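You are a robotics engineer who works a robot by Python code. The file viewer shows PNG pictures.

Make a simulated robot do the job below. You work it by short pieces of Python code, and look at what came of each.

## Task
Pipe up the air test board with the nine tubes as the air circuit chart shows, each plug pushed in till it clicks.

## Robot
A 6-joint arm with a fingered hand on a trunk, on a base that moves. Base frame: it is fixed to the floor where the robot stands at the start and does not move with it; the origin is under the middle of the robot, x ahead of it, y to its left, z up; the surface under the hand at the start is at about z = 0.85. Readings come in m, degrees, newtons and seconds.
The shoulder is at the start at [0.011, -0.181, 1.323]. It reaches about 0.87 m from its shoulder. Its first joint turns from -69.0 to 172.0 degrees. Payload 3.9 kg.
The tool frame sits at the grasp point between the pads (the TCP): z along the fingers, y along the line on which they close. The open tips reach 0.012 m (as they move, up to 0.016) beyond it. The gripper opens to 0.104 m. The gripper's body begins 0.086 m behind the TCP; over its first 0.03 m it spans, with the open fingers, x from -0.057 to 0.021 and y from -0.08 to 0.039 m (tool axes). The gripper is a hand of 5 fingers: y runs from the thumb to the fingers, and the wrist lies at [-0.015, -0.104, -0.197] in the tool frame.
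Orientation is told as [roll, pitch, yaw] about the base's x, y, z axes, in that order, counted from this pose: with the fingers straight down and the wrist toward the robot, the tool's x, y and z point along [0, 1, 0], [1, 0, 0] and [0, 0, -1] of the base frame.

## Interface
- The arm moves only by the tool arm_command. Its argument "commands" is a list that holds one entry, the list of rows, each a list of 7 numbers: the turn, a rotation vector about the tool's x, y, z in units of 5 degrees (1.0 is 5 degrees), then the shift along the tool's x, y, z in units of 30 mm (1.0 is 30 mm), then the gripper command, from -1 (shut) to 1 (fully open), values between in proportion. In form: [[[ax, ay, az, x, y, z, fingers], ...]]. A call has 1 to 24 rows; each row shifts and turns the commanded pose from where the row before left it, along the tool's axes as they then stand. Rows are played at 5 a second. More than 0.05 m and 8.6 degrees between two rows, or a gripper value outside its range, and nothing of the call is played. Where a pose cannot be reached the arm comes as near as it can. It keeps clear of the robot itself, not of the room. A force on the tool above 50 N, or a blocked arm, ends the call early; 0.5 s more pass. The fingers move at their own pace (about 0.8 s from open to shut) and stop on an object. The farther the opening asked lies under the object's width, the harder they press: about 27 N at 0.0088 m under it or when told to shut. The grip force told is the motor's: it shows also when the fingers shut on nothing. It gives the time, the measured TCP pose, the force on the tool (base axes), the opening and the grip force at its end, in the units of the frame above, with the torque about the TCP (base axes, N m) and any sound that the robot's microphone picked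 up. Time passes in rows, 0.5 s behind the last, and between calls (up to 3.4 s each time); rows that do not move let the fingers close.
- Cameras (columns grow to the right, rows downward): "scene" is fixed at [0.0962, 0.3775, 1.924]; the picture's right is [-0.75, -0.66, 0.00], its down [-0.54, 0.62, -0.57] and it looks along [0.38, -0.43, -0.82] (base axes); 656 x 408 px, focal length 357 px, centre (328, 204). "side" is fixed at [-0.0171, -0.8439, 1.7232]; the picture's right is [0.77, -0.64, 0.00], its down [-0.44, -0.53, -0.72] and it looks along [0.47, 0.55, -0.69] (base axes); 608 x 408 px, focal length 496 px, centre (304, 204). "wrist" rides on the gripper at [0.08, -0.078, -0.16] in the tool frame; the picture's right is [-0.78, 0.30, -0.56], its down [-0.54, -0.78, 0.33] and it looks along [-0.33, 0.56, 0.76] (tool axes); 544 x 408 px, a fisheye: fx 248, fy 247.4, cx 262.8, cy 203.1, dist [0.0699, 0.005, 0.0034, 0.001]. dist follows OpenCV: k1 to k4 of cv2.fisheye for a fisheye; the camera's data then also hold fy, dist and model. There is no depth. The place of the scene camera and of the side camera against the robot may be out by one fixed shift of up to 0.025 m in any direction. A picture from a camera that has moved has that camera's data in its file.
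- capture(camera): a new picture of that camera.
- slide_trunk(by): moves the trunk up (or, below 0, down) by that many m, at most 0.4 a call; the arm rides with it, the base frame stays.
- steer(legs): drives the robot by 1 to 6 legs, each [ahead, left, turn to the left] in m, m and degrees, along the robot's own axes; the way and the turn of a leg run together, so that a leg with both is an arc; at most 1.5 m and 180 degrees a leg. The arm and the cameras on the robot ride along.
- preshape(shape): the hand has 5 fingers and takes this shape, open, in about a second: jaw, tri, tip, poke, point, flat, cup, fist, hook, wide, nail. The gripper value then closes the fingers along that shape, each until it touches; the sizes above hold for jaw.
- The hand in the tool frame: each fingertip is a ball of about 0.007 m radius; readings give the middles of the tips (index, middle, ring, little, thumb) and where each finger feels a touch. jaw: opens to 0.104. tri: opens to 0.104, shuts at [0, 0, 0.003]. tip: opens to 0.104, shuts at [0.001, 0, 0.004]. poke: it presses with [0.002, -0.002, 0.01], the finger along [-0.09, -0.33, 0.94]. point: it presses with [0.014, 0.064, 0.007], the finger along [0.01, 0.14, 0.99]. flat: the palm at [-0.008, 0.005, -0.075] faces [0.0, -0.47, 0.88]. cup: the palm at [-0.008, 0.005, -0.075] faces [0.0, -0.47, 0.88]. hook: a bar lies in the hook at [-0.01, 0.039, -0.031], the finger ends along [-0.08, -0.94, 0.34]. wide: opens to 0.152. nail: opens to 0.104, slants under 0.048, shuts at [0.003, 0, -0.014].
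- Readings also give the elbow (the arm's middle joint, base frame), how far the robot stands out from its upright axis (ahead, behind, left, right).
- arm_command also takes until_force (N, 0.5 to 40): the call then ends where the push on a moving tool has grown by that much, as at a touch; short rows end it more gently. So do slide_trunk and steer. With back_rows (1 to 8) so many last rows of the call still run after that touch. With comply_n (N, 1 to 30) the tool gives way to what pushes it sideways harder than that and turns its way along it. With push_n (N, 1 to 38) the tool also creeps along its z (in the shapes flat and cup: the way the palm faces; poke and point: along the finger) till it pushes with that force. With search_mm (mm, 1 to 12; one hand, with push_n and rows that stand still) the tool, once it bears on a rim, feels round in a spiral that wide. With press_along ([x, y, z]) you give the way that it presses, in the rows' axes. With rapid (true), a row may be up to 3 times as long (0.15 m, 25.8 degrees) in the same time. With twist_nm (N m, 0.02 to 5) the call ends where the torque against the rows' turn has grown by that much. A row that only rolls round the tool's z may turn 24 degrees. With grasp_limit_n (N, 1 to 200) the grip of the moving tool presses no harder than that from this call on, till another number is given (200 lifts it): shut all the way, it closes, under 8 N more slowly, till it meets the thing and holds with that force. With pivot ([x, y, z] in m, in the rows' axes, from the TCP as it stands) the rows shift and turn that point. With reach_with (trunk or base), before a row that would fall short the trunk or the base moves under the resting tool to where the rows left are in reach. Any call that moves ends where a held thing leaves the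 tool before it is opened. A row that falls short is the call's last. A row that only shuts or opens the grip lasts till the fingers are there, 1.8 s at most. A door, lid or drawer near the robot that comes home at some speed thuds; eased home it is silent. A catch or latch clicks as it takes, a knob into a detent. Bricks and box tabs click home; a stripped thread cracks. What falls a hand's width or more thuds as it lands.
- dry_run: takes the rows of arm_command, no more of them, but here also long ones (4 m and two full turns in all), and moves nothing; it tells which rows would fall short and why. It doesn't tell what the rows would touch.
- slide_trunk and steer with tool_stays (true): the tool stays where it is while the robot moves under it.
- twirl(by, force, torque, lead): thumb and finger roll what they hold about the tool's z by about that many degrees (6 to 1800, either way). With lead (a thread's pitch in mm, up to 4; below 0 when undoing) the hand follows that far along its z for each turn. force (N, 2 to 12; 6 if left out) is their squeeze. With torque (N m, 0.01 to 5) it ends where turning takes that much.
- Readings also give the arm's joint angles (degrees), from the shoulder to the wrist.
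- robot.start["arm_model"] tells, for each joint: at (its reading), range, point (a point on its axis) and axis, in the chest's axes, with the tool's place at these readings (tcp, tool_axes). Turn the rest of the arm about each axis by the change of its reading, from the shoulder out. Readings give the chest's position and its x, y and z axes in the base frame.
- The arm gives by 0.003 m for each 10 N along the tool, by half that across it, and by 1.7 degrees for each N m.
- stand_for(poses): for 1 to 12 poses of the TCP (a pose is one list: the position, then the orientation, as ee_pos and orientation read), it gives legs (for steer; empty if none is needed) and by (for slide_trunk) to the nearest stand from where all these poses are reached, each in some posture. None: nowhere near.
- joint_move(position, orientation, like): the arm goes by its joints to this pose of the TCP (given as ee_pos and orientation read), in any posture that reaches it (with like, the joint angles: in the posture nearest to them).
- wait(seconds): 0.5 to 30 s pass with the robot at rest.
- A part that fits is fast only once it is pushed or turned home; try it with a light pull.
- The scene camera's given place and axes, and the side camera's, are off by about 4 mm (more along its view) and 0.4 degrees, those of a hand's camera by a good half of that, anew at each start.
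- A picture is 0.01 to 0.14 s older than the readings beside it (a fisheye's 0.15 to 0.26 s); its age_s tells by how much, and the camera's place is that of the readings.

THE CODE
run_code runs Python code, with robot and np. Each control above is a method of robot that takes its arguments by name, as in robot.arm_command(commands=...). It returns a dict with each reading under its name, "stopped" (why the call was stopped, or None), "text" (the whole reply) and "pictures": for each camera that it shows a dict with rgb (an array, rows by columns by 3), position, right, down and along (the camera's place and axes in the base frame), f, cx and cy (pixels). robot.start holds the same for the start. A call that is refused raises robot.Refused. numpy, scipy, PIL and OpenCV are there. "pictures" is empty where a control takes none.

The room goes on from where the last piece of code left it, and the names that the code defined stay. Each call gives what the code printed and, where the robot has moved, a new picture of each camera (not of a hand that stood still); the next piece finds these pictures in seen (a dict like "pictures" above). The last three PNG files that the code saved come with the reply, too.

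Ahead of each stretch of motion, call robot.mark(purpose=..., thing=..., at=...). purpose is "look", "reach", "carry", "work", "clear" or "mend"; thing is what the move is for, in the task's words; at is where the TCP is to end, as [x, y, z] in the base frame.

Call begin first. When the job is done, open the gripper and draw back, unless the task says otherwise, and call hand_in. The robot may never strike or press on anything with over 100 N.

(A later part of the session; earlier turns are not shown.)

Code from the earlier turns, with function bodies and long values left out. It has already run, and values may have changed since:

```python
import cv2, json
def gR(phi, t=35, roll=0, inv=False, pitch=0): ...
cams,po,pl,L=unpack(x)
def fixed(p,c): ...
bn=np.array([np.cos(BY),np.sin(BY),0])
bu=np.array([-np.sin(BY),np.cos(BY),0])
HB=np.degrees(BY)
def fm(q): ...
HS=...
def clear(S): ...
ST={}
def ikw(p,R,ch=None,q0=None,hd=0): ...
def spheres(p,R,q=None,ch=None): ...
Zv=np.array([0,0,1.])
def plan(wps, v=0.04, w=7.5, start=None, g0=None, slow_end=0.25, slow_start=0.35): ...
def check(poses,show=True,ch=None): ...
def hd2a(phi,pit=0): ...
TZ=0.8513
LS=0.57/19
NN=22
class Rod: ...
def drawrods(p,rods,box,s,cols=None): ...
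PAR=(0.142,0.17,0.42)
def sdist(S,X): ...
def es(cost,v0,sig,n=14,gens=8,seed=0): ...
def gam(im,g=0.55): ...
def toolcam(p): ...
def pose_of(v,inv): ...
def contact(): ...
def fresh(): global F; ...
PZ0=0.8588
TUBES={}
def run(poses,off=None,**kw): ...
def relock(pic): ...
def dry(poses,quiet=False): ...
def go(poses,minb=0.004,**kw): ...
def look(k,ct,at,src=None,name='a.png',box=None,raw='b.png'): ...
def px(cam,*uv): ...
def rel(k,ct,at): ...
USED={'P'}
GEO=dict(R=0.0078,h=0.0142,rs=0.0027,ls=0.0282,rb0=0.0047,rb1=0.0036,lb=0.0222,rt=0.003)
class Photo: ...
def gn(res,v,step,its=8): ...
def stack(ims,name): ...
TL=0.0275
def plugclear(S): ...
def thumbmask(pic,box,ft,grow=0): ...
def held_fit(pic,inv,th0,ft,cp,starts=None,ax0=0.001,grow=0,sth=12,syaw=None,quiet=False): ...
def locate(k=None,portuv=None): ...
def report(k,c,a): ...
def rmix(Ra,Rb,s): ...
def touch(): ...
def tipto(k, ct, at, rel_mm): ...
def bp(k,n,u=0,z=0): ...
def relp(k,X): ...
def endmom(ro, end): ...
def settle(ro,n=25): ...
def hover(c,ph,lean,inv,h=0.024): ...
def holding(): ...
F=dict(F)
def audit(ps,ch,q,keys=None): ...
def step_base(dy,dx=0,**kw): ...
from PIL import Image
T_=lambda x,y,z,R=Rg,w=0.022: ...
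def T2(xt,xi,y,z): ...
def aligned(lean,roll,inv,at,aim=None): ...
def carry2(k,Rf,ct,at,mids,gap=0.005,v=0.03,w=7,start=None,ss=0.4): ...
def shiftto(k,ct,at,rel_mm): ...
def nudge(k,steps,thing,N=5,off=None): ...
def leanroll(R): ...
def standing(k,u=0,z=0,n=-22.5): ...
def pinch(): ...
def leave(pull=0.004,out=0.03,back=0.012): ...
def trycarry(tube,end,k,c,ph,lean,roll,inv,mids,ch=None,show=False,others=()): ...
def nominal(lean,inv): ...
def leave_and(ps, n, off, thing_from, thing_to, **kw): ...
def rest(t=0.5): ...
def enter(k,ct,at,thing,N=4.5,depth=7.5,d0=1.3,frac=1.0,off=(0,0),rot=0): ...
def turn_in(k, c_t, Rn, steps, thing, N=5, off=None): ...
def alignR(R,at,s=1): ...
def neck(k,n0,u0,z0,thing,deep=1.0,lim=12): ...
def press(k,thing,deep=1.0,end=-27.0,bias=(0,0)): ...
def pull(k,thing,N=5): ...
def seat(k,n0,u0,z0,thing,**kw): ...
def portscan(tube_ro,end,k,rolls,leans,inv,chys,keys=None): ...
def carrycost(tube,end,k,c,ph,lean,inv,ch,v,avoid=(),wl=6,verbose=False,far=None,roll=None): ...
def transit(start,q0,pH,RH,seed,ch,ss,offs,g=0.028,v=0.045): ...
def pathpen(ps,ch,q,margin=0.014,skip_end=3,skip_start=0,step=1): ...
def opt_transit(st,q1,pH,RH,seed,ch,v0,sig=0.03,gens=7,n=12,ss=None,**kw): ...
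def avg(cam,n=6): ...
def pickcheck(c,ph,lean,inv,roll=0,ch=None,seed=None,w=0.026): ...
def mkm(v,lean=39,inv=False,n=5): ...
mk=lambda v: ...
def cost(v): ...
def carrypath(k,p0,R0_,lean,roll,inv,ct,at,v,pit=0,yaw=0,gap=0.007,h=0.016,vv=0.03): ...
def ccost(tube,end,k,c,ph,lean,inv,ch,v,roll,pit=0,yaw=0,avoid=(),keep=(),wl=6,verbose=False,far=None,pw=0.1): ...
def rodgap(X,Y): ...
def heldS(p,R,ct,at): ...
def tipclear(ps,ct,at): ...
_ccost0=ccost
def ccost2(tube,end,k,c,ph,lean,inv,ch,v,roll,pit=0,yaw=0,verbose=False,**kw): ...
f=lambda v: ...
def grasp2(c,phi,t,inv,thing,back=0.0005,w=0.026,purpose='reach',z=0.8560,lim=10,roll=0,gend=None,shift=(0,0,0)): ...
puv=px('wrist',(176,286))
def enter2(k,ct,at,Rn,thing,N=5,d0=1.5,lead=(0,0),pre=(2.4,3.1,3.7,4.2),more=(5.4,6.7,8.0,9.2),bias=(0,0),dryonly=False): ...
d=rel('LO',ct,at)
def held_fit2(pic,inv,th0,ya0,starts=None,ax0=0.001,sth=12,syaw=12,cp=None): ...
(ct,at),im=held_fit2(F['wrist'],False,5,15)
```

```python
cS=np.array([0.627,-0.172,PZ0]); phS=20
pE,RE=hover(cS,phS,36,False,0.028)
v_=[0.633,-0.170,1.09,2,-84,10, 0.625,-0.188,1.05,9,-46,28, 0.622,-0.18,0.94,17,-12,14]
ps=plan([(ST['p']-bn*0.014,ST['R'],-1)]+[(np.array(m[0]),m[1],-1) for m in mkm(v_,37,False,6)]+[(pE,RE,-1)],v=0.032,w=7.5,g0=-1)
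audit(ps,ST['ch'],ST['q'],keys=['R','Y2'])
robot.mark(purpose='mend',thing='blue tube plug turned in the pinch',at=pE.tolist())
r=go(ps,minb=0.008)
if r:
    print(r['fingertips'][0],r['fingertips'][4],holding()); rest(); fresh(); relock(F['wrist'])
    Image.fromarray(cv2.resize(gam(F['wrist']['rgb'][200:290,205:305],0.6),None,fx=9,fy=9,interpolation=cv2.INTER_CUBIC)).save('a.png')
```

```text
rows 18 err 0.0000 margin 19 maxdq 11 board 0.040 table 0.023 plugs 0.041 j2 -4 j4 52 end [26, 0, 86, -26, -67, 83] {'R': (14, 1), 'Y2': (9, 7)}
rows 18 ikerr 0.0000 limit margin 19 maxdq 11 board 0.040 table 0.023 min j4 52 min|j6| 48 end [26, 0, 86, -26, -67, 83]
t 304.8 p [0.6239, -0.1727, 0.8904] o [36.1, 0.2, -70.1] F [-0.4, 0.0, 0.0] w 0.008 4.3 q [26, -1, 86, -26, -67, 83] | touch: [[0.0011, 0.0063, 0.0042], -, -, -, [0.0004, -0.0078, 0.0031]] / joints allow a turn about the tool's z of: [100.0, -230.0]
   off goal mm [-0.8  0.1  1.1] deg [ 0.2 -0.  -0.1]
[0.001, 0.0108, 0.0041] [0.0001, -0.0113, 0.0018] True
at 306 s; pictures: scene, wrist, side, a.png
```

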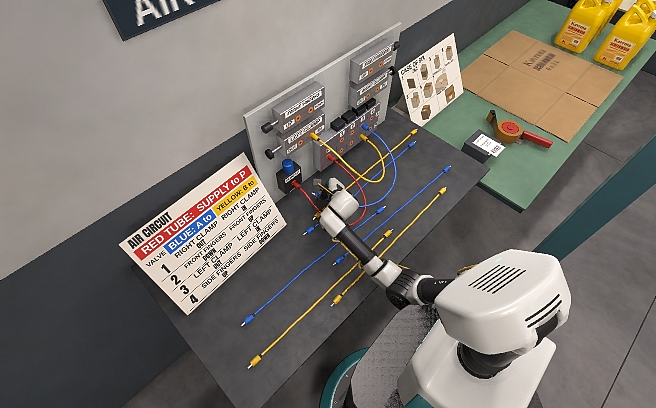

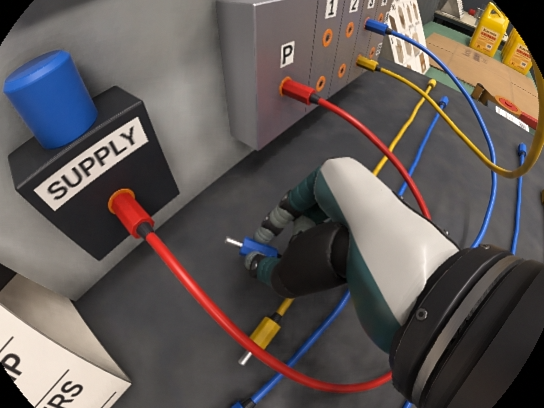

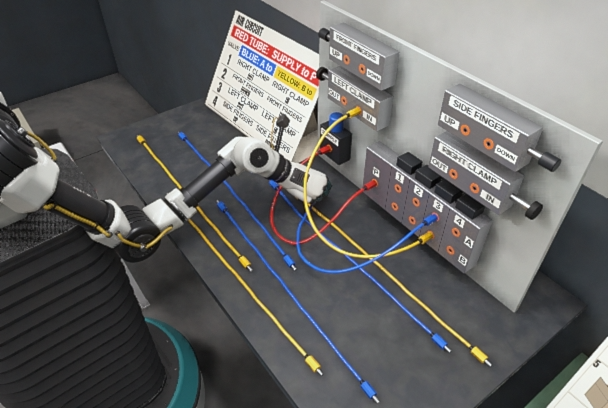

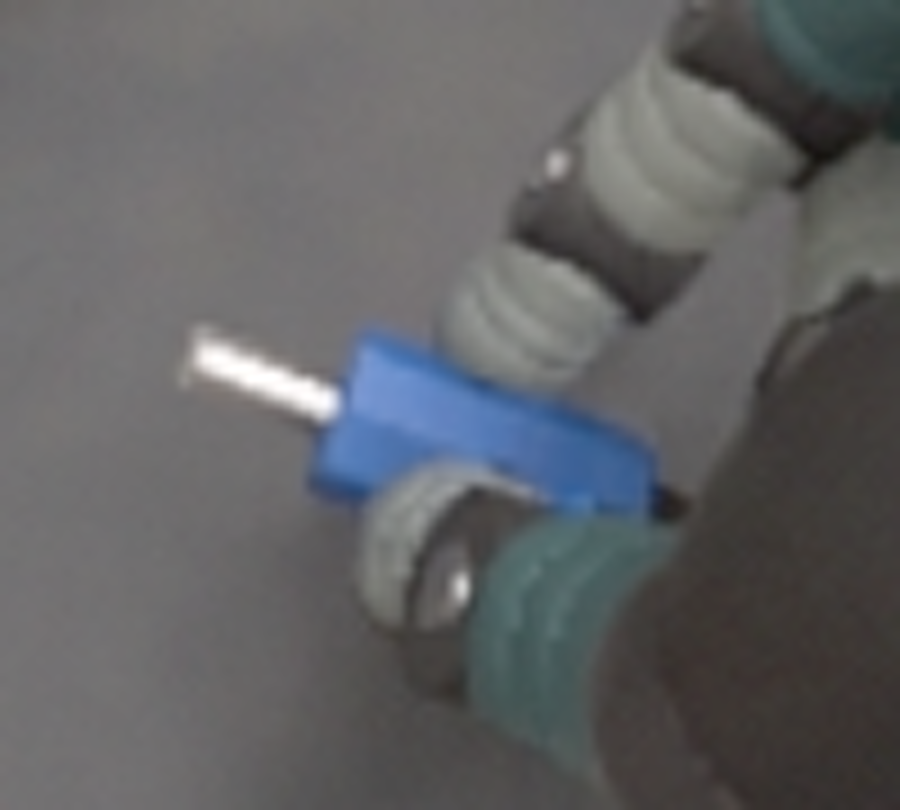

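```python
import inspect
fresh()
(ct,at),im=held_fit2(F['wrist'],False,22,0); stack([im],'b.png')
from PIL import Image
Image.fromarray(F['wrist']['rgb']).resize((1088,816),Image.LANCZOS).save('w.png')
Image.fromarray(F['side']['rgb']).resize((1216,816),Image.LANCZOS).save('s.png')
print(ST['p'],ST['R']@at)
```

```text
held [-0.2 -0.8  4.  22.  -2.9 49.7] cost 0.131 [(1.0, 22.0, -2.9), (1.09, 20.1, -0.6), (1.12, 19.9, -0.6), (1.37, 22.7, 1.4)]
[ 0.6242 -0.1725  0.8888] [0.895  0.3739 0.2433]
at 306 s; pictures: b.png, w.png, s.png
```

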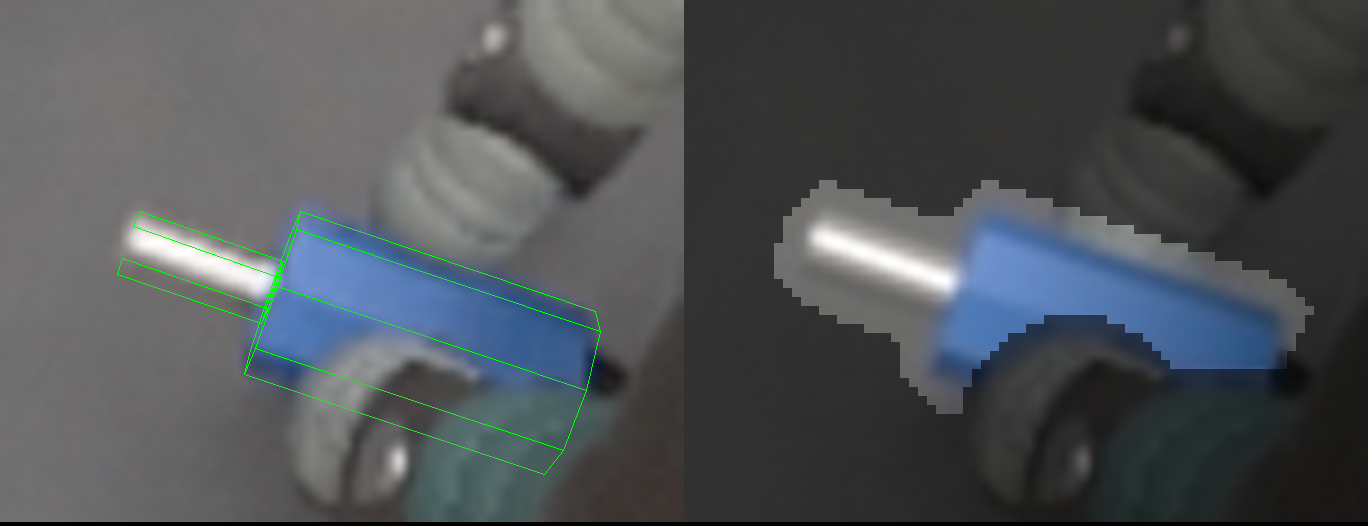

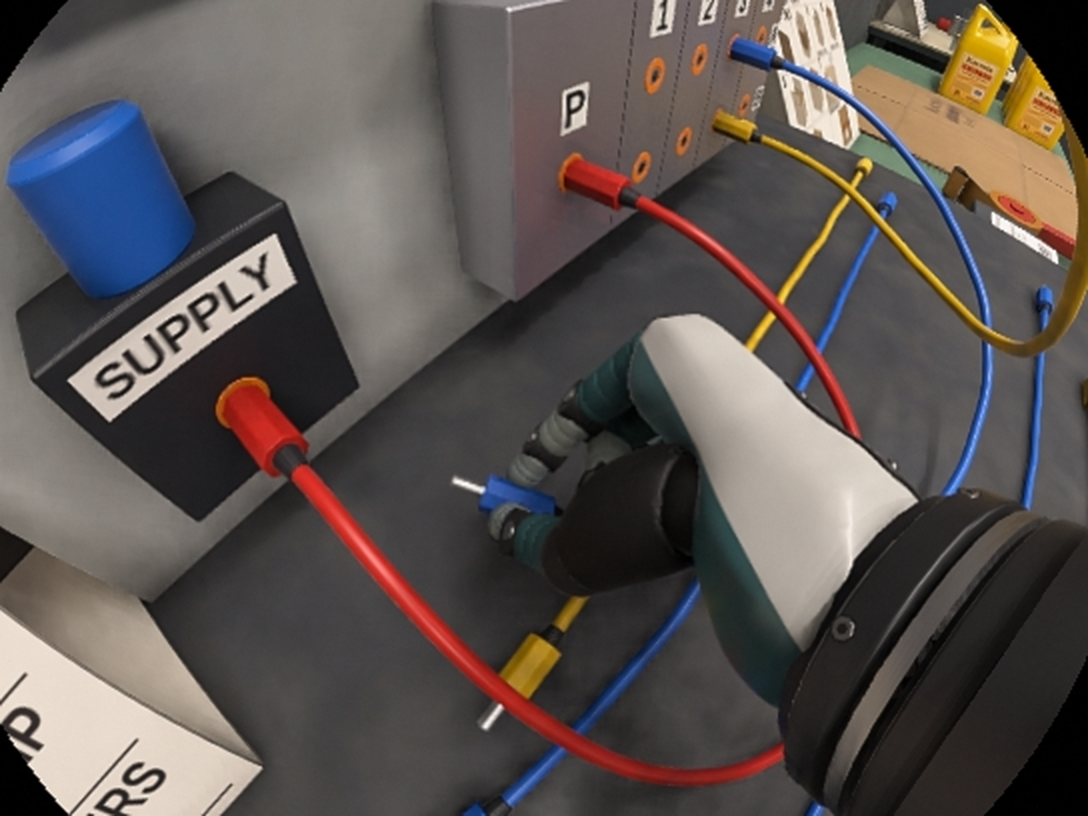

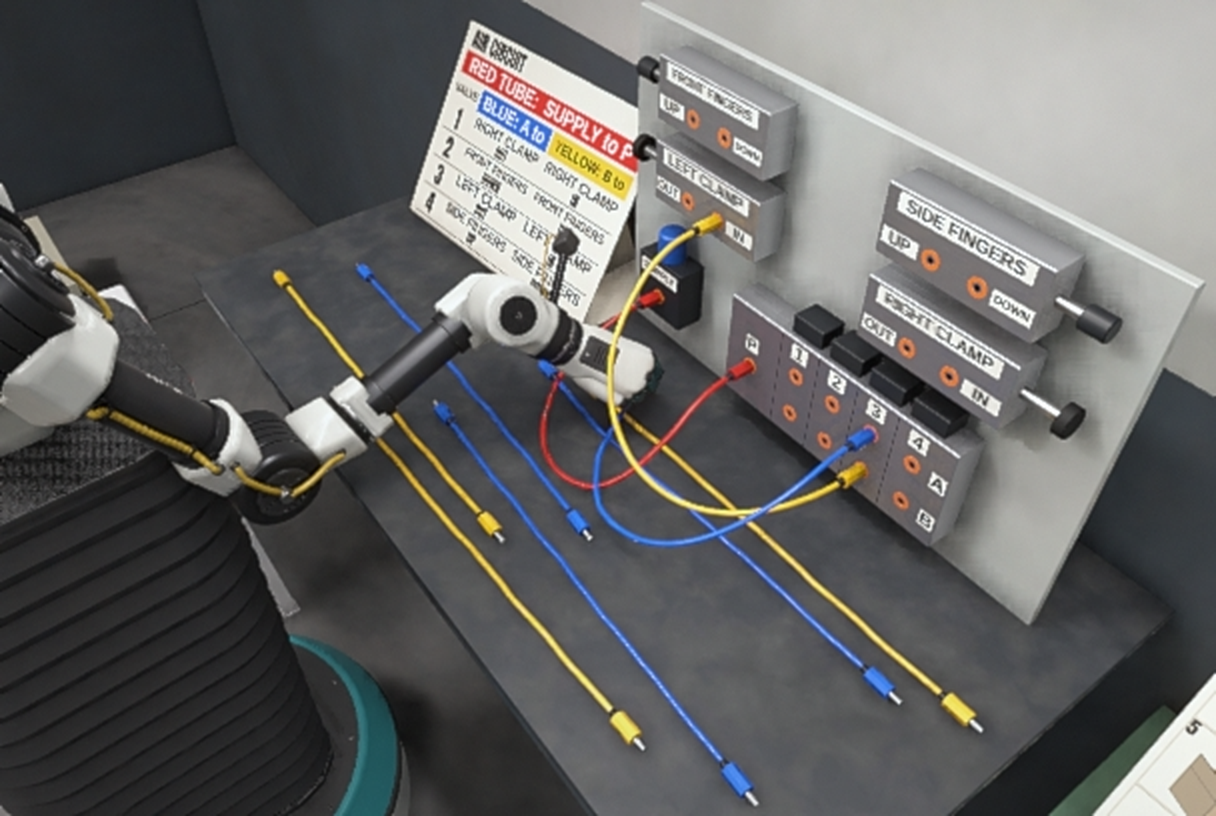

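```python
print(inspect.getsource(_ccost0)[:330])
cw=ST['p']+ST['R']@ct; aw=ST['R']@at
ro=TUBES['B2'].copy()
# move the model's left end from where it was to the present pose
c0=ro.X[1].copy(); a_0=(ro.X[0]-ro.X[1])/LS
for s_ in np.linspace(0,1,40)[1:]:
    aa=a_0+(aw-a_0)*s_; ro.hold(0,c0+(cw-c0)*s_-bn*0.08*np.sin(np.pi*s_),aa/np.linalg.norm(aa)); ro.step(its=6)
settle(ro,25)
a=drawrods(fixed(F['side'],'side'),[ro.X,TUBES['Y2'].X],(230,90,470,300),4)
b=drawrods(fixed(F['scene'],'scene'),[ro.X,TUBES['Y2'].X],(230,100,470,310),4)
Image.fromarray(np.hstack([a,b])).save('a.png'); M=endmom(ro,0)*1000; print(M@ST['R'][:,1],M@np.cross(aw,ST['R'][:,1]),list(TUBES))
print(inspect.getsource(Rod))
```

```text
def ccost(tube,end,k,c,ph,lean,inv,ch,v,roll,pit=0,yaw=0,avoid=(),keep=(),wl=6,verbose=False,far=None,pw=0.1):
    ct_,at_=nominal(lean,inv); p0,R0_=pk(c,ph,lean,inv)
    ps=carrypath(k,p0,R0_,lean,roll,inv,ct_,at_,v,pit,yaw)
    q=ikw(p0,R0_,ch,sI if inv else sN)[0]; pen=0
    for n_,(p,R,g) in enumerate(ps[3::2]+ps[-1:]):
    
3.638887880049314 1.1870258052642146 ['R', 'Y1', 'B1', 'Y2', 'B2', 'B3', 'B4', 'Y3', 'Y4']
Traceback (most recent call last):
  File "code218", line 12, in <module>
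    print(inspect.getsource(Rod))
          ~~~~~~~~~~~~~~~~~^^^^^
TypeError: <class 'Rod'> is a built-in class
at 306 s; pictures: a.png
```

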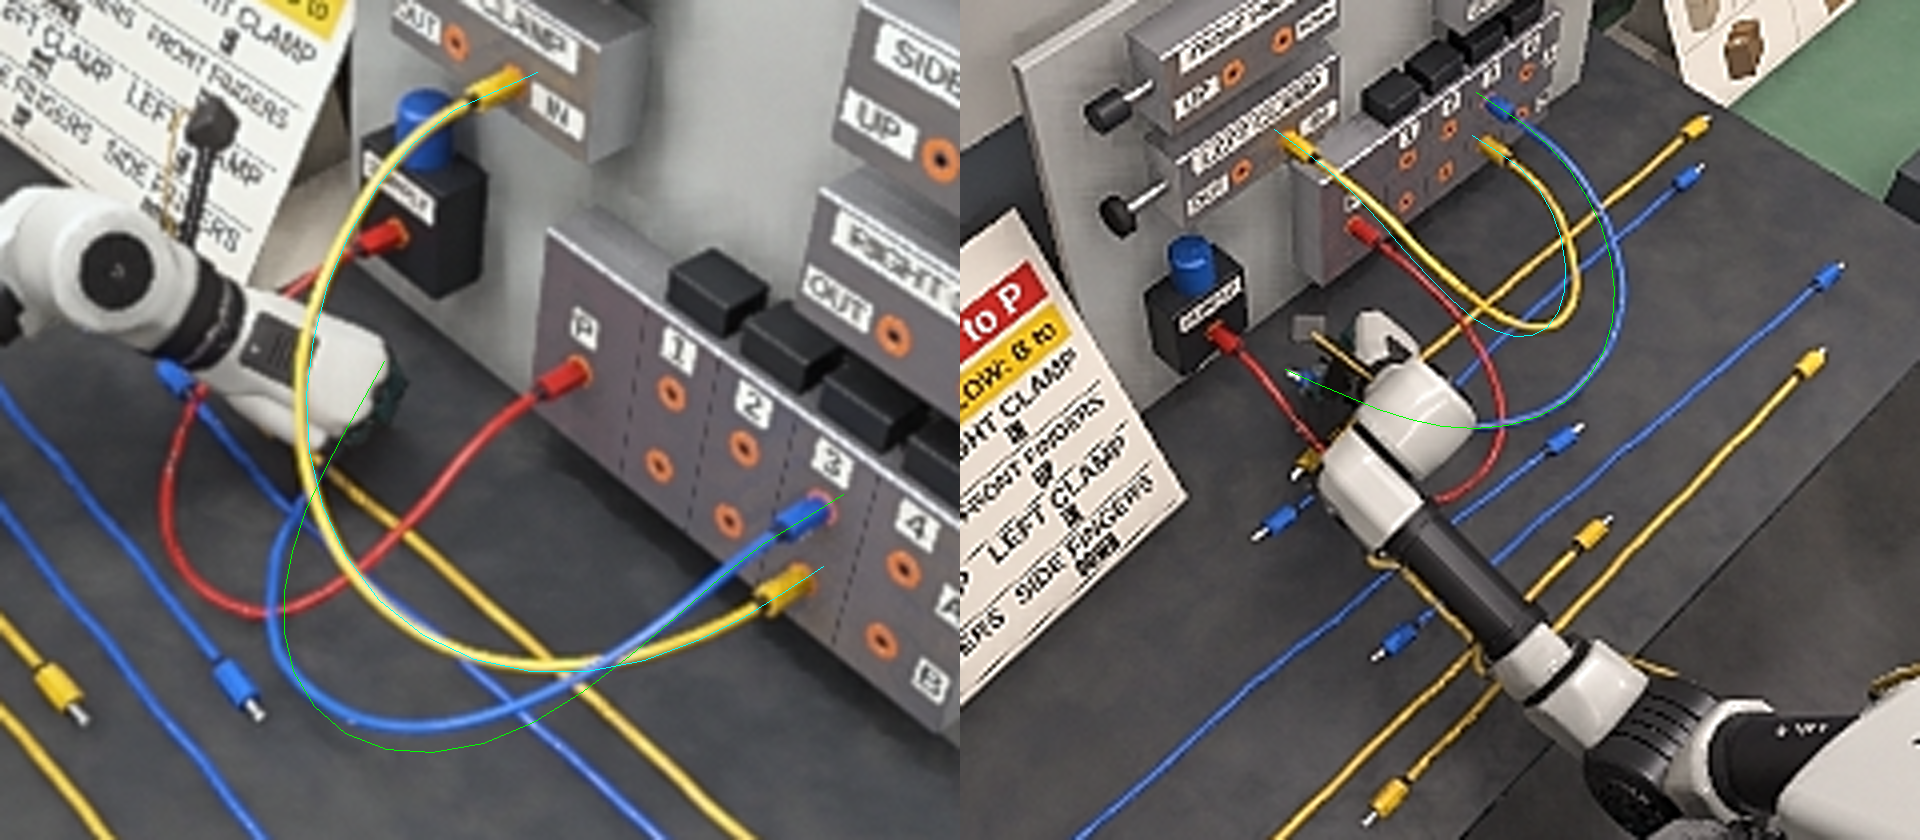

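```python
TUBES['B2']=ro
ct0,at0=nominal(22,False)
base_=ro.copy()
def movemodel(r_,end,c1,a1,bulge=0.06,n=30):
    r_=r_.copy(); i,j=(0,1) if end==0 else (NN-1,NN-2); c0=r_.X[j].copy(); a_0=(r_.X[i]-r_.X[j])/LS
    for s_ in np.linspace(0,1,n)[1:]:
        aa=a_0+(a1-a_0)*s_; r_.hold(end,c0+(c1-c0)*s_-bn*bulge*np.sin(np.pi*s_),aa/np.linalg.norm(aa)); r_.step(its=6)
    return settle(r_,12)
atLO=movemodel(ro,0,bp('LO',-27.5),bn)
for pit in (0,15,22,28,34):
  for yaw in (0,10,20):
    R_=gR(HB+yaw,22,0,False,pitch=pit); a1=R_@at0; r_=movemodel(atLO,0,po['LO']-a1*TL,a1,0,8); M=endmom(r_,0)*1000; s=''
    for roll in (0,10,20,30):
        R_=gR(HB+yaw,22,roll,False,pitch=pit); p=po['LO']-R_@(ct0+at0*TL); q,e=ikw(p,R_,None,ST['q']); S=spheres(p,R_,q)
        s+=' | r%d piv %3.0f oth %3.0f brd %2.0f plg %2.0f Y %3.0f j4 %2.0f'%(roll,M@R_[:,1],M@np.cross(a1,R_[:,1]),clear(S)[0]*1000,plugclear(S)*1000,sdist(S,TUBES['Y2'].X)*1000,q[3])
    print(pit,yaw,'gap %2.0f'%(rodgap(r_.X,TUBES['Y2'].X)*1000),s)
```

```text
0 0 gap  5  | r0 piv  36 oth -11 brd 15 plg 15 Y  20 j4 58 | r10 piv  34 oth -17 brd 19 plg 11 Y  16 j4 60 | r20 piv  30 oth -23 brd 24 plg  8 Y  12 j4 62 | r30 piv  26 oth -28 brd 23 plg -0 Y   4 j4 63
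0 10 gap  9  | r0 piv  35 oth  -4 brd 20 plg 10 Y  15 j4 66 | r10 piv  34 oth -10 brd 20 plg  6 Y  11 j4 65 | r20 piv  32 oth -16 brd 20 plg  3 Y   8 j4 64 | r30 piv  28 oth -21 brd 19 plg -1 Y   1 j4 63
0 20 gap  9  | r0 piv  34 oth   3 brd 15 plg  6 Y  12 j4 71 | r10 piv  34 oth  -3 brd 14 plg  2 Y   7 j4 68 | r20 piv  33 oth  -9 brd 12 plg -1 Y   4 j4 65 | r30 piv  31 oth -14 brd 11 plg -3 Y   2 j4 61
15 0 gap 11  | r0 piv  30 oth  -9 brd 27 plg 12 Y  17 j4 73 | r10 piv  28 oth -14 brd 26 plg  9 Y  10 j4 77 | r20 piv  25 oth -19 brd 25 plg  1 Y   2 j4 80 | r30 piv  21 oth -23 brd 24 plg -6 Y  -6 j4 82
15 10 gap  6  | r0 piv  29 oth  -3 brd 23 plg  6 Y   9 j4 80 | r10 piv  28 oth  -8 brd 21 plg  4 Y   2 j4 82 | r20 piv  26 oth -12 brd 20 plg -4 Y  -5 j4 82 | r30 piv  24 oth -17 brd 19 plg -11 Y -11 j4 82
15 20 gap  4  | r0 piv  29 oth   4 brd 17 plg  1 Y   3 j4 85 | r10 piv  29 oth  -1 brd 15 plg -2 Y  -1 j4 84 | r20 piv  28 oth  -6 brd 14 plg -7 Y  -5 j4 83 | r30 piv  27 oth -11 brd 13 plg -8 Y  -5 j4 80
22 0 gap 15  | r0 piv  26 oth  -9 brd 28 plg 11 Y  14 j4 78 | r10 piv  24 oth -13 brd 26 plg  6 Y   7 j4 83 | r20 piv  22 oth -17 brd 24 plg -1 Y  -2 j4 86 | r30 piv  18 oth -21 brd 23 plg -7 Y  -9 j4 89
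22 10 gap  9  | r0 piv  26 oth  -2 brd 23 plg  5 Y   2 j4 85 | r10 piv  25 oth  -7 brd 21 plg -1 Y  -4 j4 87 | r20 piv  23 oth -11 brd 19 plg -9 Y  -8 j4 89 | r30 piv  21 oth -15 brd 17 plg -14 Y  -8 j4 89
22 20 gap  5  | r0 piv  26 oth   4 brd 18 plg  0 Y  -5 j4 90 | r10 piv  26 oth  -1 brd 15 plg -5 Y  -7 j4 90 | r20 piv  25 oth  -5 brd 13 plg -7 Y  -7 j4 89 | r30 piv  24 oth -10 brd 11 plg -9 Y  -5 j4 87
28 0 gap 17  | r0 piv  23 oth  -8 brd 27 plg 11 Y  11 j4 81 | r10 piv  22 oth -12 brd 25 plg  5 Y   3 j4 86 | r20 piv  19 oth -16 brd 23 plg -2 Y  -4 j4 90 | r30 piv  16 oth -19 brd 21 plg -6 Y  -7 j4 93
28 10 gap 11  | r0 piv  23 oth  -2 brd 23 plg  4 Y  -0 j4 88 | r10 piv  22 oth  -6 brd 21 plg -4 Y  -5 j4 91 | r20 piv  21 oth -10 brd 18 plg -12 Y  -9 j4 93 | r30 piv  18 oth -13 brd 16 plg -11 Y  -6 j4 93
28 20 gap  6  | r0 piv  23 oth   3 brd 17 plg -2 Y -10 j4 93 | r10 piv  23 oth  -1 brd 15 plg -8 Y  -8 j4 94 | r20 piv  23 oth  -5 brd 12 plg -10 Y  -5 j4 93 | r30 piv  22 oth  -9 brd 10 plg -8 Y  -3 j4 91
34 0 gap 18  | r0 piv  20 oth  -8 brd 27 plg 11 Y   9 j4 84 | r10 piv  19 oth -11 brd 25 plg  4 Y   1 j4 89 | r20 piv  16 oth -15 brd 22 plg -2 Y  -5 j4 93 | r30 piv  14 oth -17 brd 19 plg -4 Y -13 j4 96
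34 10 gap 13  | r0 piv  20 oth  -2 brd 22 plg  1 Y  -0 j4 90 | r10 piv  19 oth  -6 brd 20 plg -6 Y  -7 j4 94 | r20 piv  18 oth  -9 brd 17 plg -12 Y -10 j4 96 | r30 piv  16 oth -12 brd 14 plg -8 Y  -3 j4 97
34 20 gap  8  | r0 piv  20 oth   3 brd 17 plg -6 Y  -8 j4 95 | r10 piv  20 oth  -1 brd 14 plg -12 Y  -6 j4 96 | r20 piv  20 oth  -4 brd 11 plg -10 Y  -5 j4 96 | r30 piv  19 oth  -8 brd  9 plg -5 Y  -2 j4 95
at 306 s; pictures: none, as the robot has not moved
```

```python
res_=[]
for pit in (16,22,28,34,40):
  for yaw in (-25,-18,-10,0):
    R_=gR(HB+yaw,22,0,False,pitch=pit); a1=R_@at0; r_=movemodel(atLO,0,po['LO']-a1*TL,a1,0,8); M=endmom(r_,0)*1000; s=''
    for roll in (10,20,30,40,50):
        R_=gR(HB+yaw,22,roll,False,pitch=pit); p=po['LO']+bn*0.002-R_@(ct0+at0*TL); q,e=ikw(p,R_,None,ST['q']); S=spheres(p,R_,q)
        pv,ot=M@R_[:,1],M@np.cross(a1,R_[:,1])
        s+=' | r%d %3.0f/%3.0f L%.2f b%2.0f p%3.0f Y%3.0f'%(roll,pv,ot,np.hypot(pv/16,ot/34*0.7),clear(S)[0]*1000,plugclear(S)*1000,sdist(S,TUBES['Y2'].X)*1000)
    print(pit,yaw,'tilt %2.0f'%np.degrees(np.arccos(a1@bn)),s)
print(PAR,HS.round(3).tolist())
```

```text
16 -25 tilt 29  | r10  30/-31 L2.00 b20 p 26 Y 29 | r20  25/-36 L1.70 b23 p 22 Y 21 | r30  18/-39 L1.38 b26 p 17 Y 15 | r40  11/-42 L1.10 b29 p 14 Y 11 | r50   3/-43 L0.91 b27 p 14 Y  3
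16 -18 tilt 24  | r10  29/-26 L1.89 b24 p 21 Y 22 | r20  24/-31 L1.62 b27 p 15 Y 14 | r30  18/-35 L1.34 b28 p 10 Y  8 | r40  12/-37 L1.07 b27 p  7 Y  4 | r50   5/-39 L0.86 b26 p  8 Y  0
16 -10 tilt 19  | r10  28/-21 L1.79 b28 p 15 Y 16 | r20  24/-26 L1.57 b27 p  8 Y  8 | r30  19/-29 L1.33 b26 p  2 Y  1 | r40  14/-32 L1.08 b24 p -1 Y -2 | r50   8/-34 L0.85 b23 p  1 Y -6
16 0 tilt 16  | r10  27/-14 L1.73 b24 p  7 Y  9 | r20  24/-19 L1.57 b23 p -1 Y  2 | r30  21/-23 L1.37 b22 p -8 Y -6 | r40  16/-26 L1.16 b20 p-11 Y -8 | r50  12/-28 L0.94 b19 p -4 Y -5
22 -25 tilt 33  | r10  28/-29 L1.84 b21 p 26 Y 27 | r20  22/-33 L1.56 b25 p 22 Y 20 | r30  16/-37 L1.27 b28 p 17 Y 14 | r40  10/-39 L1.00 b27 p 15 Y 11 | r50   3/-40 L0.84 b25 p 15 Y -1
22 -18 tilt 28  | r10  26/-25 L1.72 b26 p 21 Y 21 | r20  22/-29 L1.48 b29 p 15 Y 13 | r30  16/-32 L1.21 b27 p 10 Y  7 | r40  10/-35 L0.96 b26 p  8 Y  5 | r50   4/-36 L0.78 b24 p  9 Y -5
22 -10 tilt 24  | r10  25/-20 L1.62 b28 p 14 Y 14 | r20  21/-24 L1.42 b26 p  7 Y  5 | r30  17/-27 L1.19 b25 p  2 Y -1 | r40  12/-30 L0.96 b23 p -0 Y -2 | r50   7/-31 L0.76 b21 p  3 Y-13
22 0 tilt 22  | r10  24/-13 L1.55 b24 p  5 Y  6 | r20  22/-17 L1.41 b22 p -3 Y -2 | r30  18/-21 L1.23 b21 p -9 Y -8 | r40  15/-24 L1.03 b19 p -8 Y -6 | r50  10/-26 L0.83 b17 p -1 Y-10
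28 -25 tilt 37  | r10  25/-27 L1.67 b22 p 27 Y 26 | r20  20/-31 L1.41 b26 p 22 Y 19 | r30  14/-34 L1.14 b28 p 17 Y 14 | r40   8/-36 L0.90 b26 p 15 Y  8 | r50   2/-37 L0.77 b24 p 15 Y -4
28 -18 tilt 33  | r10  24/-23 L1.55 b27 p 21 Y 19 | r20  19/-27 L1.32 b28 p 15 Y 12 | r30  14/-30 L1.08 b26 p 10 Y  7 | r40   9/-32 L0.85 b24 p  8 Y  2 | r50   3/-33 L0.71 b22 p 10 Y-10
28 -10 tilt 30  | r10  22/-18 L1.44 b27 p 13 Y 11 | r20  19/-22 L1.26 b25 p  6 Y  4 | r30  15/-25 L1.05 b23 p  2 Y -0 | r40  10/-27 L0.84 b21 p  1 Y -9 | r50   5/-28 L0.67 b19 p  5 Y -9
28 0 tilt 28  | r10  22/-12 L1.38 b23 p  3 Y  3 | r20  19/-16 L1.24 b21 p -4 Y -5 | r30  16/-19 L1.08 b19 p -8 Y -6 | r40  13/-21 L0.90 b17 p -5 Y-13 | r50   9/-23 L0.72 b15 p  3 Y -4
34 -25 tilt 41  | r10  22/-26 L1.49 b23 p 27 Y 25 | r20  18/-29 L1.25 b27 p 22 Y 18 | r30  12/-32 L1.00 b26 p 17 Y 14 | r40   7/-33 L0.80 b24 p 15 Y  5 | r50   1/-34 L0.70 b22 p 16 Y -7
34 -18 tilt 38  | r10  21/-22 L1.36 b27 p 21 Y 18 | r20  17/-25 L1.15 b27 p 15 Y 11 | r30  12/-28 L0.94 b24 p 11 Y  7 | r40   7/-29 L0.74 b22 p  9 Y -3 | r50   2/-30 L0.63 b20 p 11 Y-14
34 -10 tilt 35  | r10  19/-17 L1.26 b26 p 12 Y 10 | r20  16/-20 L1.09 b24 p  6 Y  3 | r30  12/-23 L0.90 b22 p  3 Y -2 | r40   8/-25 L0.72 b19 p  3 Y-11 | r50   4/-26 L0.58 b17 p  7 Y -4
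34 0 tilt 34  | r10  19/-11 L1.19 b23 p  2 Y  1 | r20  16/-15 L1.07 b20 p -4 Y -5 | r30  14/-17 L0.92 b17 p -6 Y-13 | r40  10/-19 L0.76 b15 p -1 Y -4 | r50   7/-21 L0.61 b13 p  6 Y -8
40 -25 tilt 46  | r10  19/-24 L1.30 b23 p 27 Y 24 | r20  15/-27 L1.08 b27 p 22 Y 18 | r30  10/-29 L0.86 b25 p 18 Y 14 | r40   5/-30 L0.69 b22 p 16 Y  2 | r50  -1/-31 L0.63 b20 p 17 Y -7
40 -18 tilt 43  | r10  18/-20 L1.17 b28 p 20 Y 17 | r20  14/-23 L0.98 b25 p 15 Y 11 | r30   9/-25 L0.79 b23 p 11 Y  6 | r40   5/-26 L0.63 b20 p 10 Y -7 | r50   0/-27 L0.55 b18 p 13 Y -9
40 -10 tilt 41  | r10  16/-16 L1.07 b25 p 12 Y  9 | r20  13/-19 L0.91 b23 p  7 Y  4 | r30  10/-21 L0.74 b20 p  4 Y -5 | r40   6/-22 L0.59 b17 p  5 Y -9 | r50   2/-23 L0.49 b15 p 10 Y -2
40 0 tilt 40  | r10  16/-11 L1.00 b21 p  2 Y -1 | r20  13/-13 L0.88 b18 p -3 Y -8 | r30  11/-15 L0.75 b16 p -3 Y -9 | r40   8/-17 L0.62 b13 p  3 Y -7 | r50   5/-18 L0.49 b11 p  9 Y-17
(0.142, 0.17, 0.42) [[-0.009, -0.005, -0.042, 0.008], [-0.025, -0.008, -0.05, 0.008], [-0.036, -0.009, -0.056, 0.008], [-0.01, 0.008, -0.028, 0.009], [-0.027, 0.004, -0.035, 0.009], [-0.042, 0.004, -0.042, 0.009], [-0.012, 0.028, -0.035, 0.009], [-0.029, 0.026, -0.04, 0.009], [-0.046, 0.022, -0.047, 0.009], [0.008, 0.029, -0.068, 0.012], [-0.012, 0.029, -0.068, 0.012], [-0.03, 0.027, -0.07, 0.012], [-0.047, 0.024, -0.075, 0.011], [0.004, 0.032, -0.035, 0.009], [0.001, 0.022, -0.012, 0.008], [0.0, -0.028, -0.025, 0.01], [0.0, -0.038, -0.05, 0.012], [0.0, -0.046, -0.08, 0.018], [0.0, -0.005, -0.095, 0.022], [-0.035, -0.005, -0.095, 0.022], [-0.015, -0.04, -0.115, 0.036], [0.08, -0.078, -0.16, 0.023], [0.05, -0.08, -0.165, 0.015], [-0.015, -0.071, -0.153, 0.042], [-0.015, -0.104, -0.197, 0.05]]
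at 306 s; pictures: none, as the robot has not moved
```

```python
MM={}
for pit in (0,8,15,22):
  for yaw in (-8,0):
    a1=gR(HB+yaw,22,0,False,pitch=pit)@at0; r_=movemodel(atLO,0,po['LO']-a1*TL,a1,0,8); MM[pit,yaw]=(endmom(r_,0)*1000,r_)
for th in (22,36,45):
  c_,a_=nominal(th,False); print('theta',th)
  for (pit,yaw),(M,r_) in MM.items():
    s=''
    for roll in (40,50,60,70,80):
        R_=gR(HB+yaw,th,roll,False,pitch=pit); a1=R_@a_; p=po['LO']+bn*(0.002 if pit else 0.005)-R_@(c_+a_*TL); q,e=ikw(p,R_,None,ST['q']); S=spheres(p,R_,q)
        pv,ot=M@R_[:,1],M@np.cross(a1,R_[:,1])
        s+=' | r%d %3.0f/%3.0f b%2.0f p%3.0f Y%3.0f j4 %3.0f'%(roll,pv,ot,clear(S)[0]*1000,plugclear(S)*1000,sdist(S,TUBES['Y2'].X)*1000,q[3])
    print(pit,yaw,s)
```

```text
theta 22
0 -8  | r40  18/-37 b17 p -4 Y -2 j4  65 | r50  11/-40 b 9 p -6 Y -5 j4  68 | r60   4/-41 b 4 p -2 Y -0 j4  71 | r70  -3/-41 b18 p  5 Y -8 j4  72 | r80 -10/-40 b22 p 11 Y-10 j4  73
0 0  | r40  21/-32 b15 p-10 Y -4 j4  63 | r50  15/-35 b 2 p-15 Y -9 j4  64 | r60   8/-37 b-10 p -6 Y -2 j4  64 | r70   2/-38 b10 p  2 Y -3 j4  63 | r80  -5/-38 b20 p  7 Y -6 j4  61
8 -8  | r40  16/-34 b25 p -3 Y -4 j4  76 | r50  10/-36 b24 p -3 Y -3 j4  79 | r60   3/-38 b24 p  2 Y -7 j4  81 | r70  -3/-38 b23 p 10 Y-11 j4  81 | r80 -10/-36 b22 p 15 Y -3 j4  80
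8 0  | r40  19/-29 b22 p-12 Y-10 j4  75 | r50  13/-32 b19 p -9 Y -5 j4  76 | r60   8/-34 b12 p -1 Y -3 j4  75 | r70   2/-34 b20 p  7 Y -7 j4  74 | r80  -4/-34 b20 p  8 Y -8 j4  70
15 -8  | r40  14/-31 b24 p -3 Y -4 j4  84 | r50   9/-33 b23 p -1 Y -5 j4  86 | r60   3/-34 b21 p  5 Y-11 j4  87 | r70  -3/-34 b20 p 12 Y -4 j4  87 | r80  -9/-33 b20 p 17 Y -6 j4  85
15 0  | r40  17/-26 b21 p-11 Y -9 j4  83 | r50  12/-29 b19 p -5 Y -4 j4  84 | r60   7/-30 b18 p  3 Y -8 j4  82 | r70   1/-31 b18 p 11 Y -5 j4  80 | r80  -4/-31 b18 p  8 Y  1 j4  75
22 -8  | r40  12/-28 b22 p -2 Y -3 j4  90 | r50   7/-30 b20 p  2 Y-10 j4  92 | r60   2/-31 b19 p  8 Y -5 j4  92 | r70  -4/-31 b18 p 14 Y -6 j4  91 | r80  -9/-30 b18 p 17 Y-15 j4  88
22 0  | r40  15/-24 b19 p -8 Y -6 j4  89 | r50  10/-26 b17 p -1 Y-10 j4  89 | r60   6/-27 b16 p  7 Y -3 j4  88 | r70   1/-28 b16 p 11 Y -2 j4  84 | r80  -4/-28 b16 p  9 Y -3 j4  79
theta 36
0 -8  | r40  18/-37 b26 p  3 Y  0 j4  78 | r50  11/-40 b26 p  3 Y -1 j4  82 | r60   4/-41 b26 p  6 Y -2 j4  84 | r70  -3/-41 b25 p 12 Y -8 j4  87 | r80 -10/-40 b25 p 19 Y -4 j4  88
0 0  | r40  21/-32 b23 p -6 Y -6 j4  79 | r50  15/-35 b23 p -6 Y -7 j4  80 | r60   8/-37 b23 p -0 Y -4 j4  81 | r70   2/-38 b23 p  7 Y -9 j4  81 | r80  -5/-38 b23 p 14 Y -7 j4  81
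8 -8  | r40  16/-34 b28 p  5 Y -1 j4  87 | r50  10/-36 b27 p  6 Y -1 j4  90 | r60   3/-38 b26 p 11 Y -8 j4  92 | r70  -3/-38 b26 p 16 Y -6 j4  93 | r80 -10/-36 b25 p 23 Y  2 j4  93
8 0  | r40  19/-29 b25 p -3 Y -7 j4  88 | r50  13/-32 b24 p -1 Y -4 j4  89 | r60   8/-34 b24 p  5 Y-10 j4  89 | r70   2/-34 b23 p 12 Y -7 j4  89 | r80  -4/-34 b23 p 19 Y  0 j4  87
15 -8  | r40  14/-31 b27 p  6 Y  0 j4  92 | r50   9/-33 b25 p  8 Y -7 j4  95 | r60   3/-34 b24 p 13 Y -7 j4  97 | r70  -3/-34 b23 p 19 Y  2 j4  97 | r80  -9/-33 b23 p 26 Y -6 j4  96
15 0  | r40  17/-26 b23 p -2 Y -5 j4  93 | r50  12/-29 b22 p  3 Y-11 j4  94 | r60   7/-30 b21 p  9 Y -6 j4  94 | r70   1/-31 b21 p 16 Y -1 j4  93 | r80  -4/-31 b21 p 19 Y-10 j4  90
22 -8  | r40  12/-28 b25 p  7 Y -4 j4  96 | r50   7/-30 b23 p 11 Y -9 j4  99 | r60   2/-31 b22 p 16 Y -2 j4 100 | r70  -4/-31 b21 p 22 Y -6 j4 100 | r80  -9/-30 b21 p 28 Y-13 j4  98
22 0  | r40  15/-24 b21 p  1 Y-12 j4  97 | r50  10/-26 b20 p  6 Y -5 j4  98 | r60   6/-27 b19 p 13 Y -3 j4  98 | r70   1/-28 b19 p 20 Y-13 j4  96 | r80  -4/-28 b19 p 21 Y-22 j4  92
theta 45
0 -8  | r40  18/-37 b28 p  8 Y  3 j4  84 | r50  11/-40 b28 p  9 Y  3 j4  87 | r60   4/-41 b27 p 12 Y -3 j4  90 | r70  -3/-41 b27 p 17 Y-13 j4  93 | r80 -10/-40 b26 p 24 Y -7 j4  94
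0 0  | r40  21/-32 b25 p -1 Y -5 j4  86 | r50  15/-35 b25 p  0 Y -4 j4  87 | r60   8/-37 b25 p  5 Y -6 j4  88 | r70   2/-38 b25 p 11 Y-11 j4  89 | r80  -5/-38 b25 p 18 Y -5 j4  89
8 -8  | r40  16/-34 b30 p 11 Y  2 j4  91 | r50  10/-36 b29 p 12 Y -1 j4  94 | r60   3/-38 b28 p 16 Y-11 j4  97 | r70  -3/-38 b27 p 22 Y -9 j4  98 | r80 -10/-36 b27 p 28 Y  1 j4  99
8 0  | r40  19/-29 b26 p  2 Y -4 j4  93 | r50  13/-32 b26 p  5 Y -8 j4  95 | r60   8/-34 b25 p 10 Y-12 j4  95 | r70   2/-34 b25 p 16 Y -4 j4  95 | r80  -4/-34 b25 p 23 Y  1 j4  94
15 -8  | r40  14/-31 b28 p 12 Y  1 j4  95 | r50   9/-33 b27 p 14 Y -9 j4  98 | r60   3/-34 b26 p 19 Y-10 j4 100 | r70  -3/-34 b25 p 24 Y  0 j4 101 | r80  -9/-33 b25 p 30 Y -9 j4 101
15 0  | r40  17/-26 b25 p  4 Y -8 j4  97 | r50  12/-29 b24 p  8 Y-11 j4  99 | r60   7/-30 b23 p 14 Y -3 j4  99 | r70   1/-31 b23 p 20 Y -0 j4  99 | r80  -4/-31 b23 p 26 Y -7 j4  97
22 -8  | r40  12/-28 b26 p 13 Y -6 j4  98 | r50   7/-30 b24 p 16 Y-12 j4 101 | r60   2/-31 b23 p 21 Y -2 j4 102 | r70  -4/-31 b23 p 27 Y -8 j4 103 | r80  -9/-30 b23 p 32 Y-20 j4 102
22 0  | r40  15/-24 b23 p  7 Y -9 j4 100 | r50  10/-26 b21 p 12 Y -3 j4 101 | r60   6/-27 b21 p 17 Y -2 j4 101 | r70   1/-28 b21 p 24 Y-10 j4 100 | r80  -4/-28 b21 p 25 Y-12 j4  98
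at 306 s; pictures: none, as the robot has not moved
```

```python
def plugclear(S):
    d=9
    for k in USED:
        D=S[:,:3]-po[k]; t=-(D@bn); rr=np.linalg.norm(D+t[:,None]*bn,axis=1)
        for t0,t1,Rr in ((0,0.029,0.0076),(0.029,0.037,0.0042)):
            d=min(d,(np.hypot(np.maximum(0,np.maximum(t0-t,t-t1)),np.maximum(0,rr-Rr))-S[:,3]).min())
    return d
def attit(k,th,pit,yaw,roll,dep,inv=False,th_c=None):
    c_,a_=nominal(th,inv); R_=gR(HB+yaw,th,roll,inv,pitch=pit); return po[k]+bn*dep*0.001-R_@(c_+a_*TL),R_
for (th0,th1,pit,yaw,r0,r1) in [(22,22,22,-8,40,15),(22,36,22,-8,40,20),(22,36,22,-8,40,40),(22,36,22,-8,45,55),(36,36,22,-5,42,20),(36,36,22,-5,42,42),(36,36,15,-8,50,50),(36,36,18,-6,48,58)]:
    s=''
    for f_ in (0,0.25,0.5,0.75,1):
        p,R_=attit('LO',th0+(th1-th0)*f_,pit*(1-f_),yaw*(1-f_),r0+(r1-r0)*f_,2+3.5*f_); q,e=ikw(p,R_,None,ST['q']); S=spheres(p,R_,q)
        s+=' | b%2.0f p%3.0f Y%3.0f'%(clear(S)[0]*1000,plugclear(S)*1000,sdist(S,TUBES['Y2'].X)*1000)
    print((th0,th1,pit,yaw,r0,r1),s,fm(q))
```

```text
(22, 22, 22, -8, 40, 15)  | b22 p -0 Y -3 | b23 p -3 Y -5 | b22 p -1 Y  0 | b21 p  6 Y  8 | b19 p 10 Y 15 [70, -2, 59, -26, -108, 92]
(22, 36, 22, -8, 40, 20)  | b22 p -0 Y -3 | b23 p -1 Y -4 | b24 p -0 Y -2 | b23 p  3 Y  3 | b22 p  8 Y  9 [61, -1, 75, -24, -104, 100]
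(22, 36, 22, -8, 40, 40)  | b22 p -0 Y -3 | b23 p -2 Y -4 | b23 p -3 Y -6 | b23 p -4 Y -7 | b22 p -4 Y -6 [61, 7, 78, 2, -109, 112]
(22, 36, 22, -8, 45, 55)  | b21 p  1 Y -8 | b22 p  1 Y -6 | b22 p -0 Y -4 | b22 p -1 Y -2 | b22 p -2 Y -3 [60, 14, 80, 22, -109, 123]
(36, 36, 22, -5, 42, 20)  | b23 p  7 Y-10 | b24 p  3 Y -3 | b24 p  1 Y -4 | b24 p  3 Y  2 | b22 p  8 Y  9 [61, -1, 75, -24, -104, 100]
(36, 36, 22, -5, 42, 42)  | b23 p  7 Y-10 | b23 p  3 Y -7 | b23 p  0 Y -4 | b23 p -3 Y -7 | b22 p -4 Y -7 [61, 8, 79, 4, -110, 114]
(36, 36, 15, -8, 50, 50)  | b25 p 10 Y -7 | b25 p  6 Y -7 | b24 p  3 Y -4 | b23 p -1 Y -3 | b22 p -4 Y -7 [60, 11, 80, 15, -110, 120]
(36, 36, 18, -6, 48, 58)  | b24 p  9 Y-10 | b24 p  6 Y-11 | b23 p  4 Y -9 | b23 p  2 Y -6 | b22 p -0 Y -2 [59, 15, 81, 26, -109, 125]
at 306 s; pictures: none, as the robot has not moved
```

```python
import time
cT=np.array([cw[0],cw[1],PZ0]); phT=21.0
TUBES['B2']=movemodel(ro,0,np.r_[cT[:2],TZ+0.007],hd2a(phT),0,6)
ch_=ST['ch'].copy()
cost=lambda v: ccost2('B2',0,'LO',cT,phT,36,False,ch_,v,42,22,-5,keep=('Y2',),pw=0.25)
v0=[0.60,-0.15,0.95,15,10,10, 0.60,-0.13,1.07,0,35,24]
t_=time.time(); print(cost(v0),time.time()-t_)
best=es(cost,v0,[0.015,0.015,0.015,8,10,6]*2,n=12,gens=7); print(best[0],best[1].round(3).tolist(),time.time()-t_)
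psLO,roLO=ccost2('B2',0,'LO',cT,phT,36,False,ch_,best[1],42,22,-5,keep=('Y2',),pw=0.25,verbose=True)
```

```text
11.879341483192468 0.28129005432128906
5.271980118869703 [0.6, -0.172, 0.922, 9.277, 29.255, 13.246, 0.615, -0.169, 1.035, -1.551, 38.942, 25.651] 13.420040607452393
 tip [72, 67, 62, 58, 54, 53, 48, 47, 56, 53, 59, 44, 27, 15, 4]
cost 5.27 len 0.26 pen 1.10 hook 0.93
 pivot [8, 11, 15, 15, 15, 14, 15, 14, 15, 14, 13, 13, 12, 12, 12] 
 other [-1, -2, -2, -3, -8, -12, -15, -19, -22, -22, -23, -25, -27, -28, -27] far end [ 0.66  -0.469  0.985 -3.697]
 gap Y2 [41, 41, 40, 40, 39, 36, 32, 26, 19, 14, 9, 2, 6, 12, 15]
rows 15 err 0.0000 margin 23 maxdq 6 board 0.032 table 0.011 plugs 0.013 j2 0 j4 83 end [43, 6, 100, -1, -91, 120] {'R': (19, 0), 'Y1': (9, 0), 'B1': (9, 0), 'Y2': (-10, 9)}
at 306 s; pictures: a.png
```

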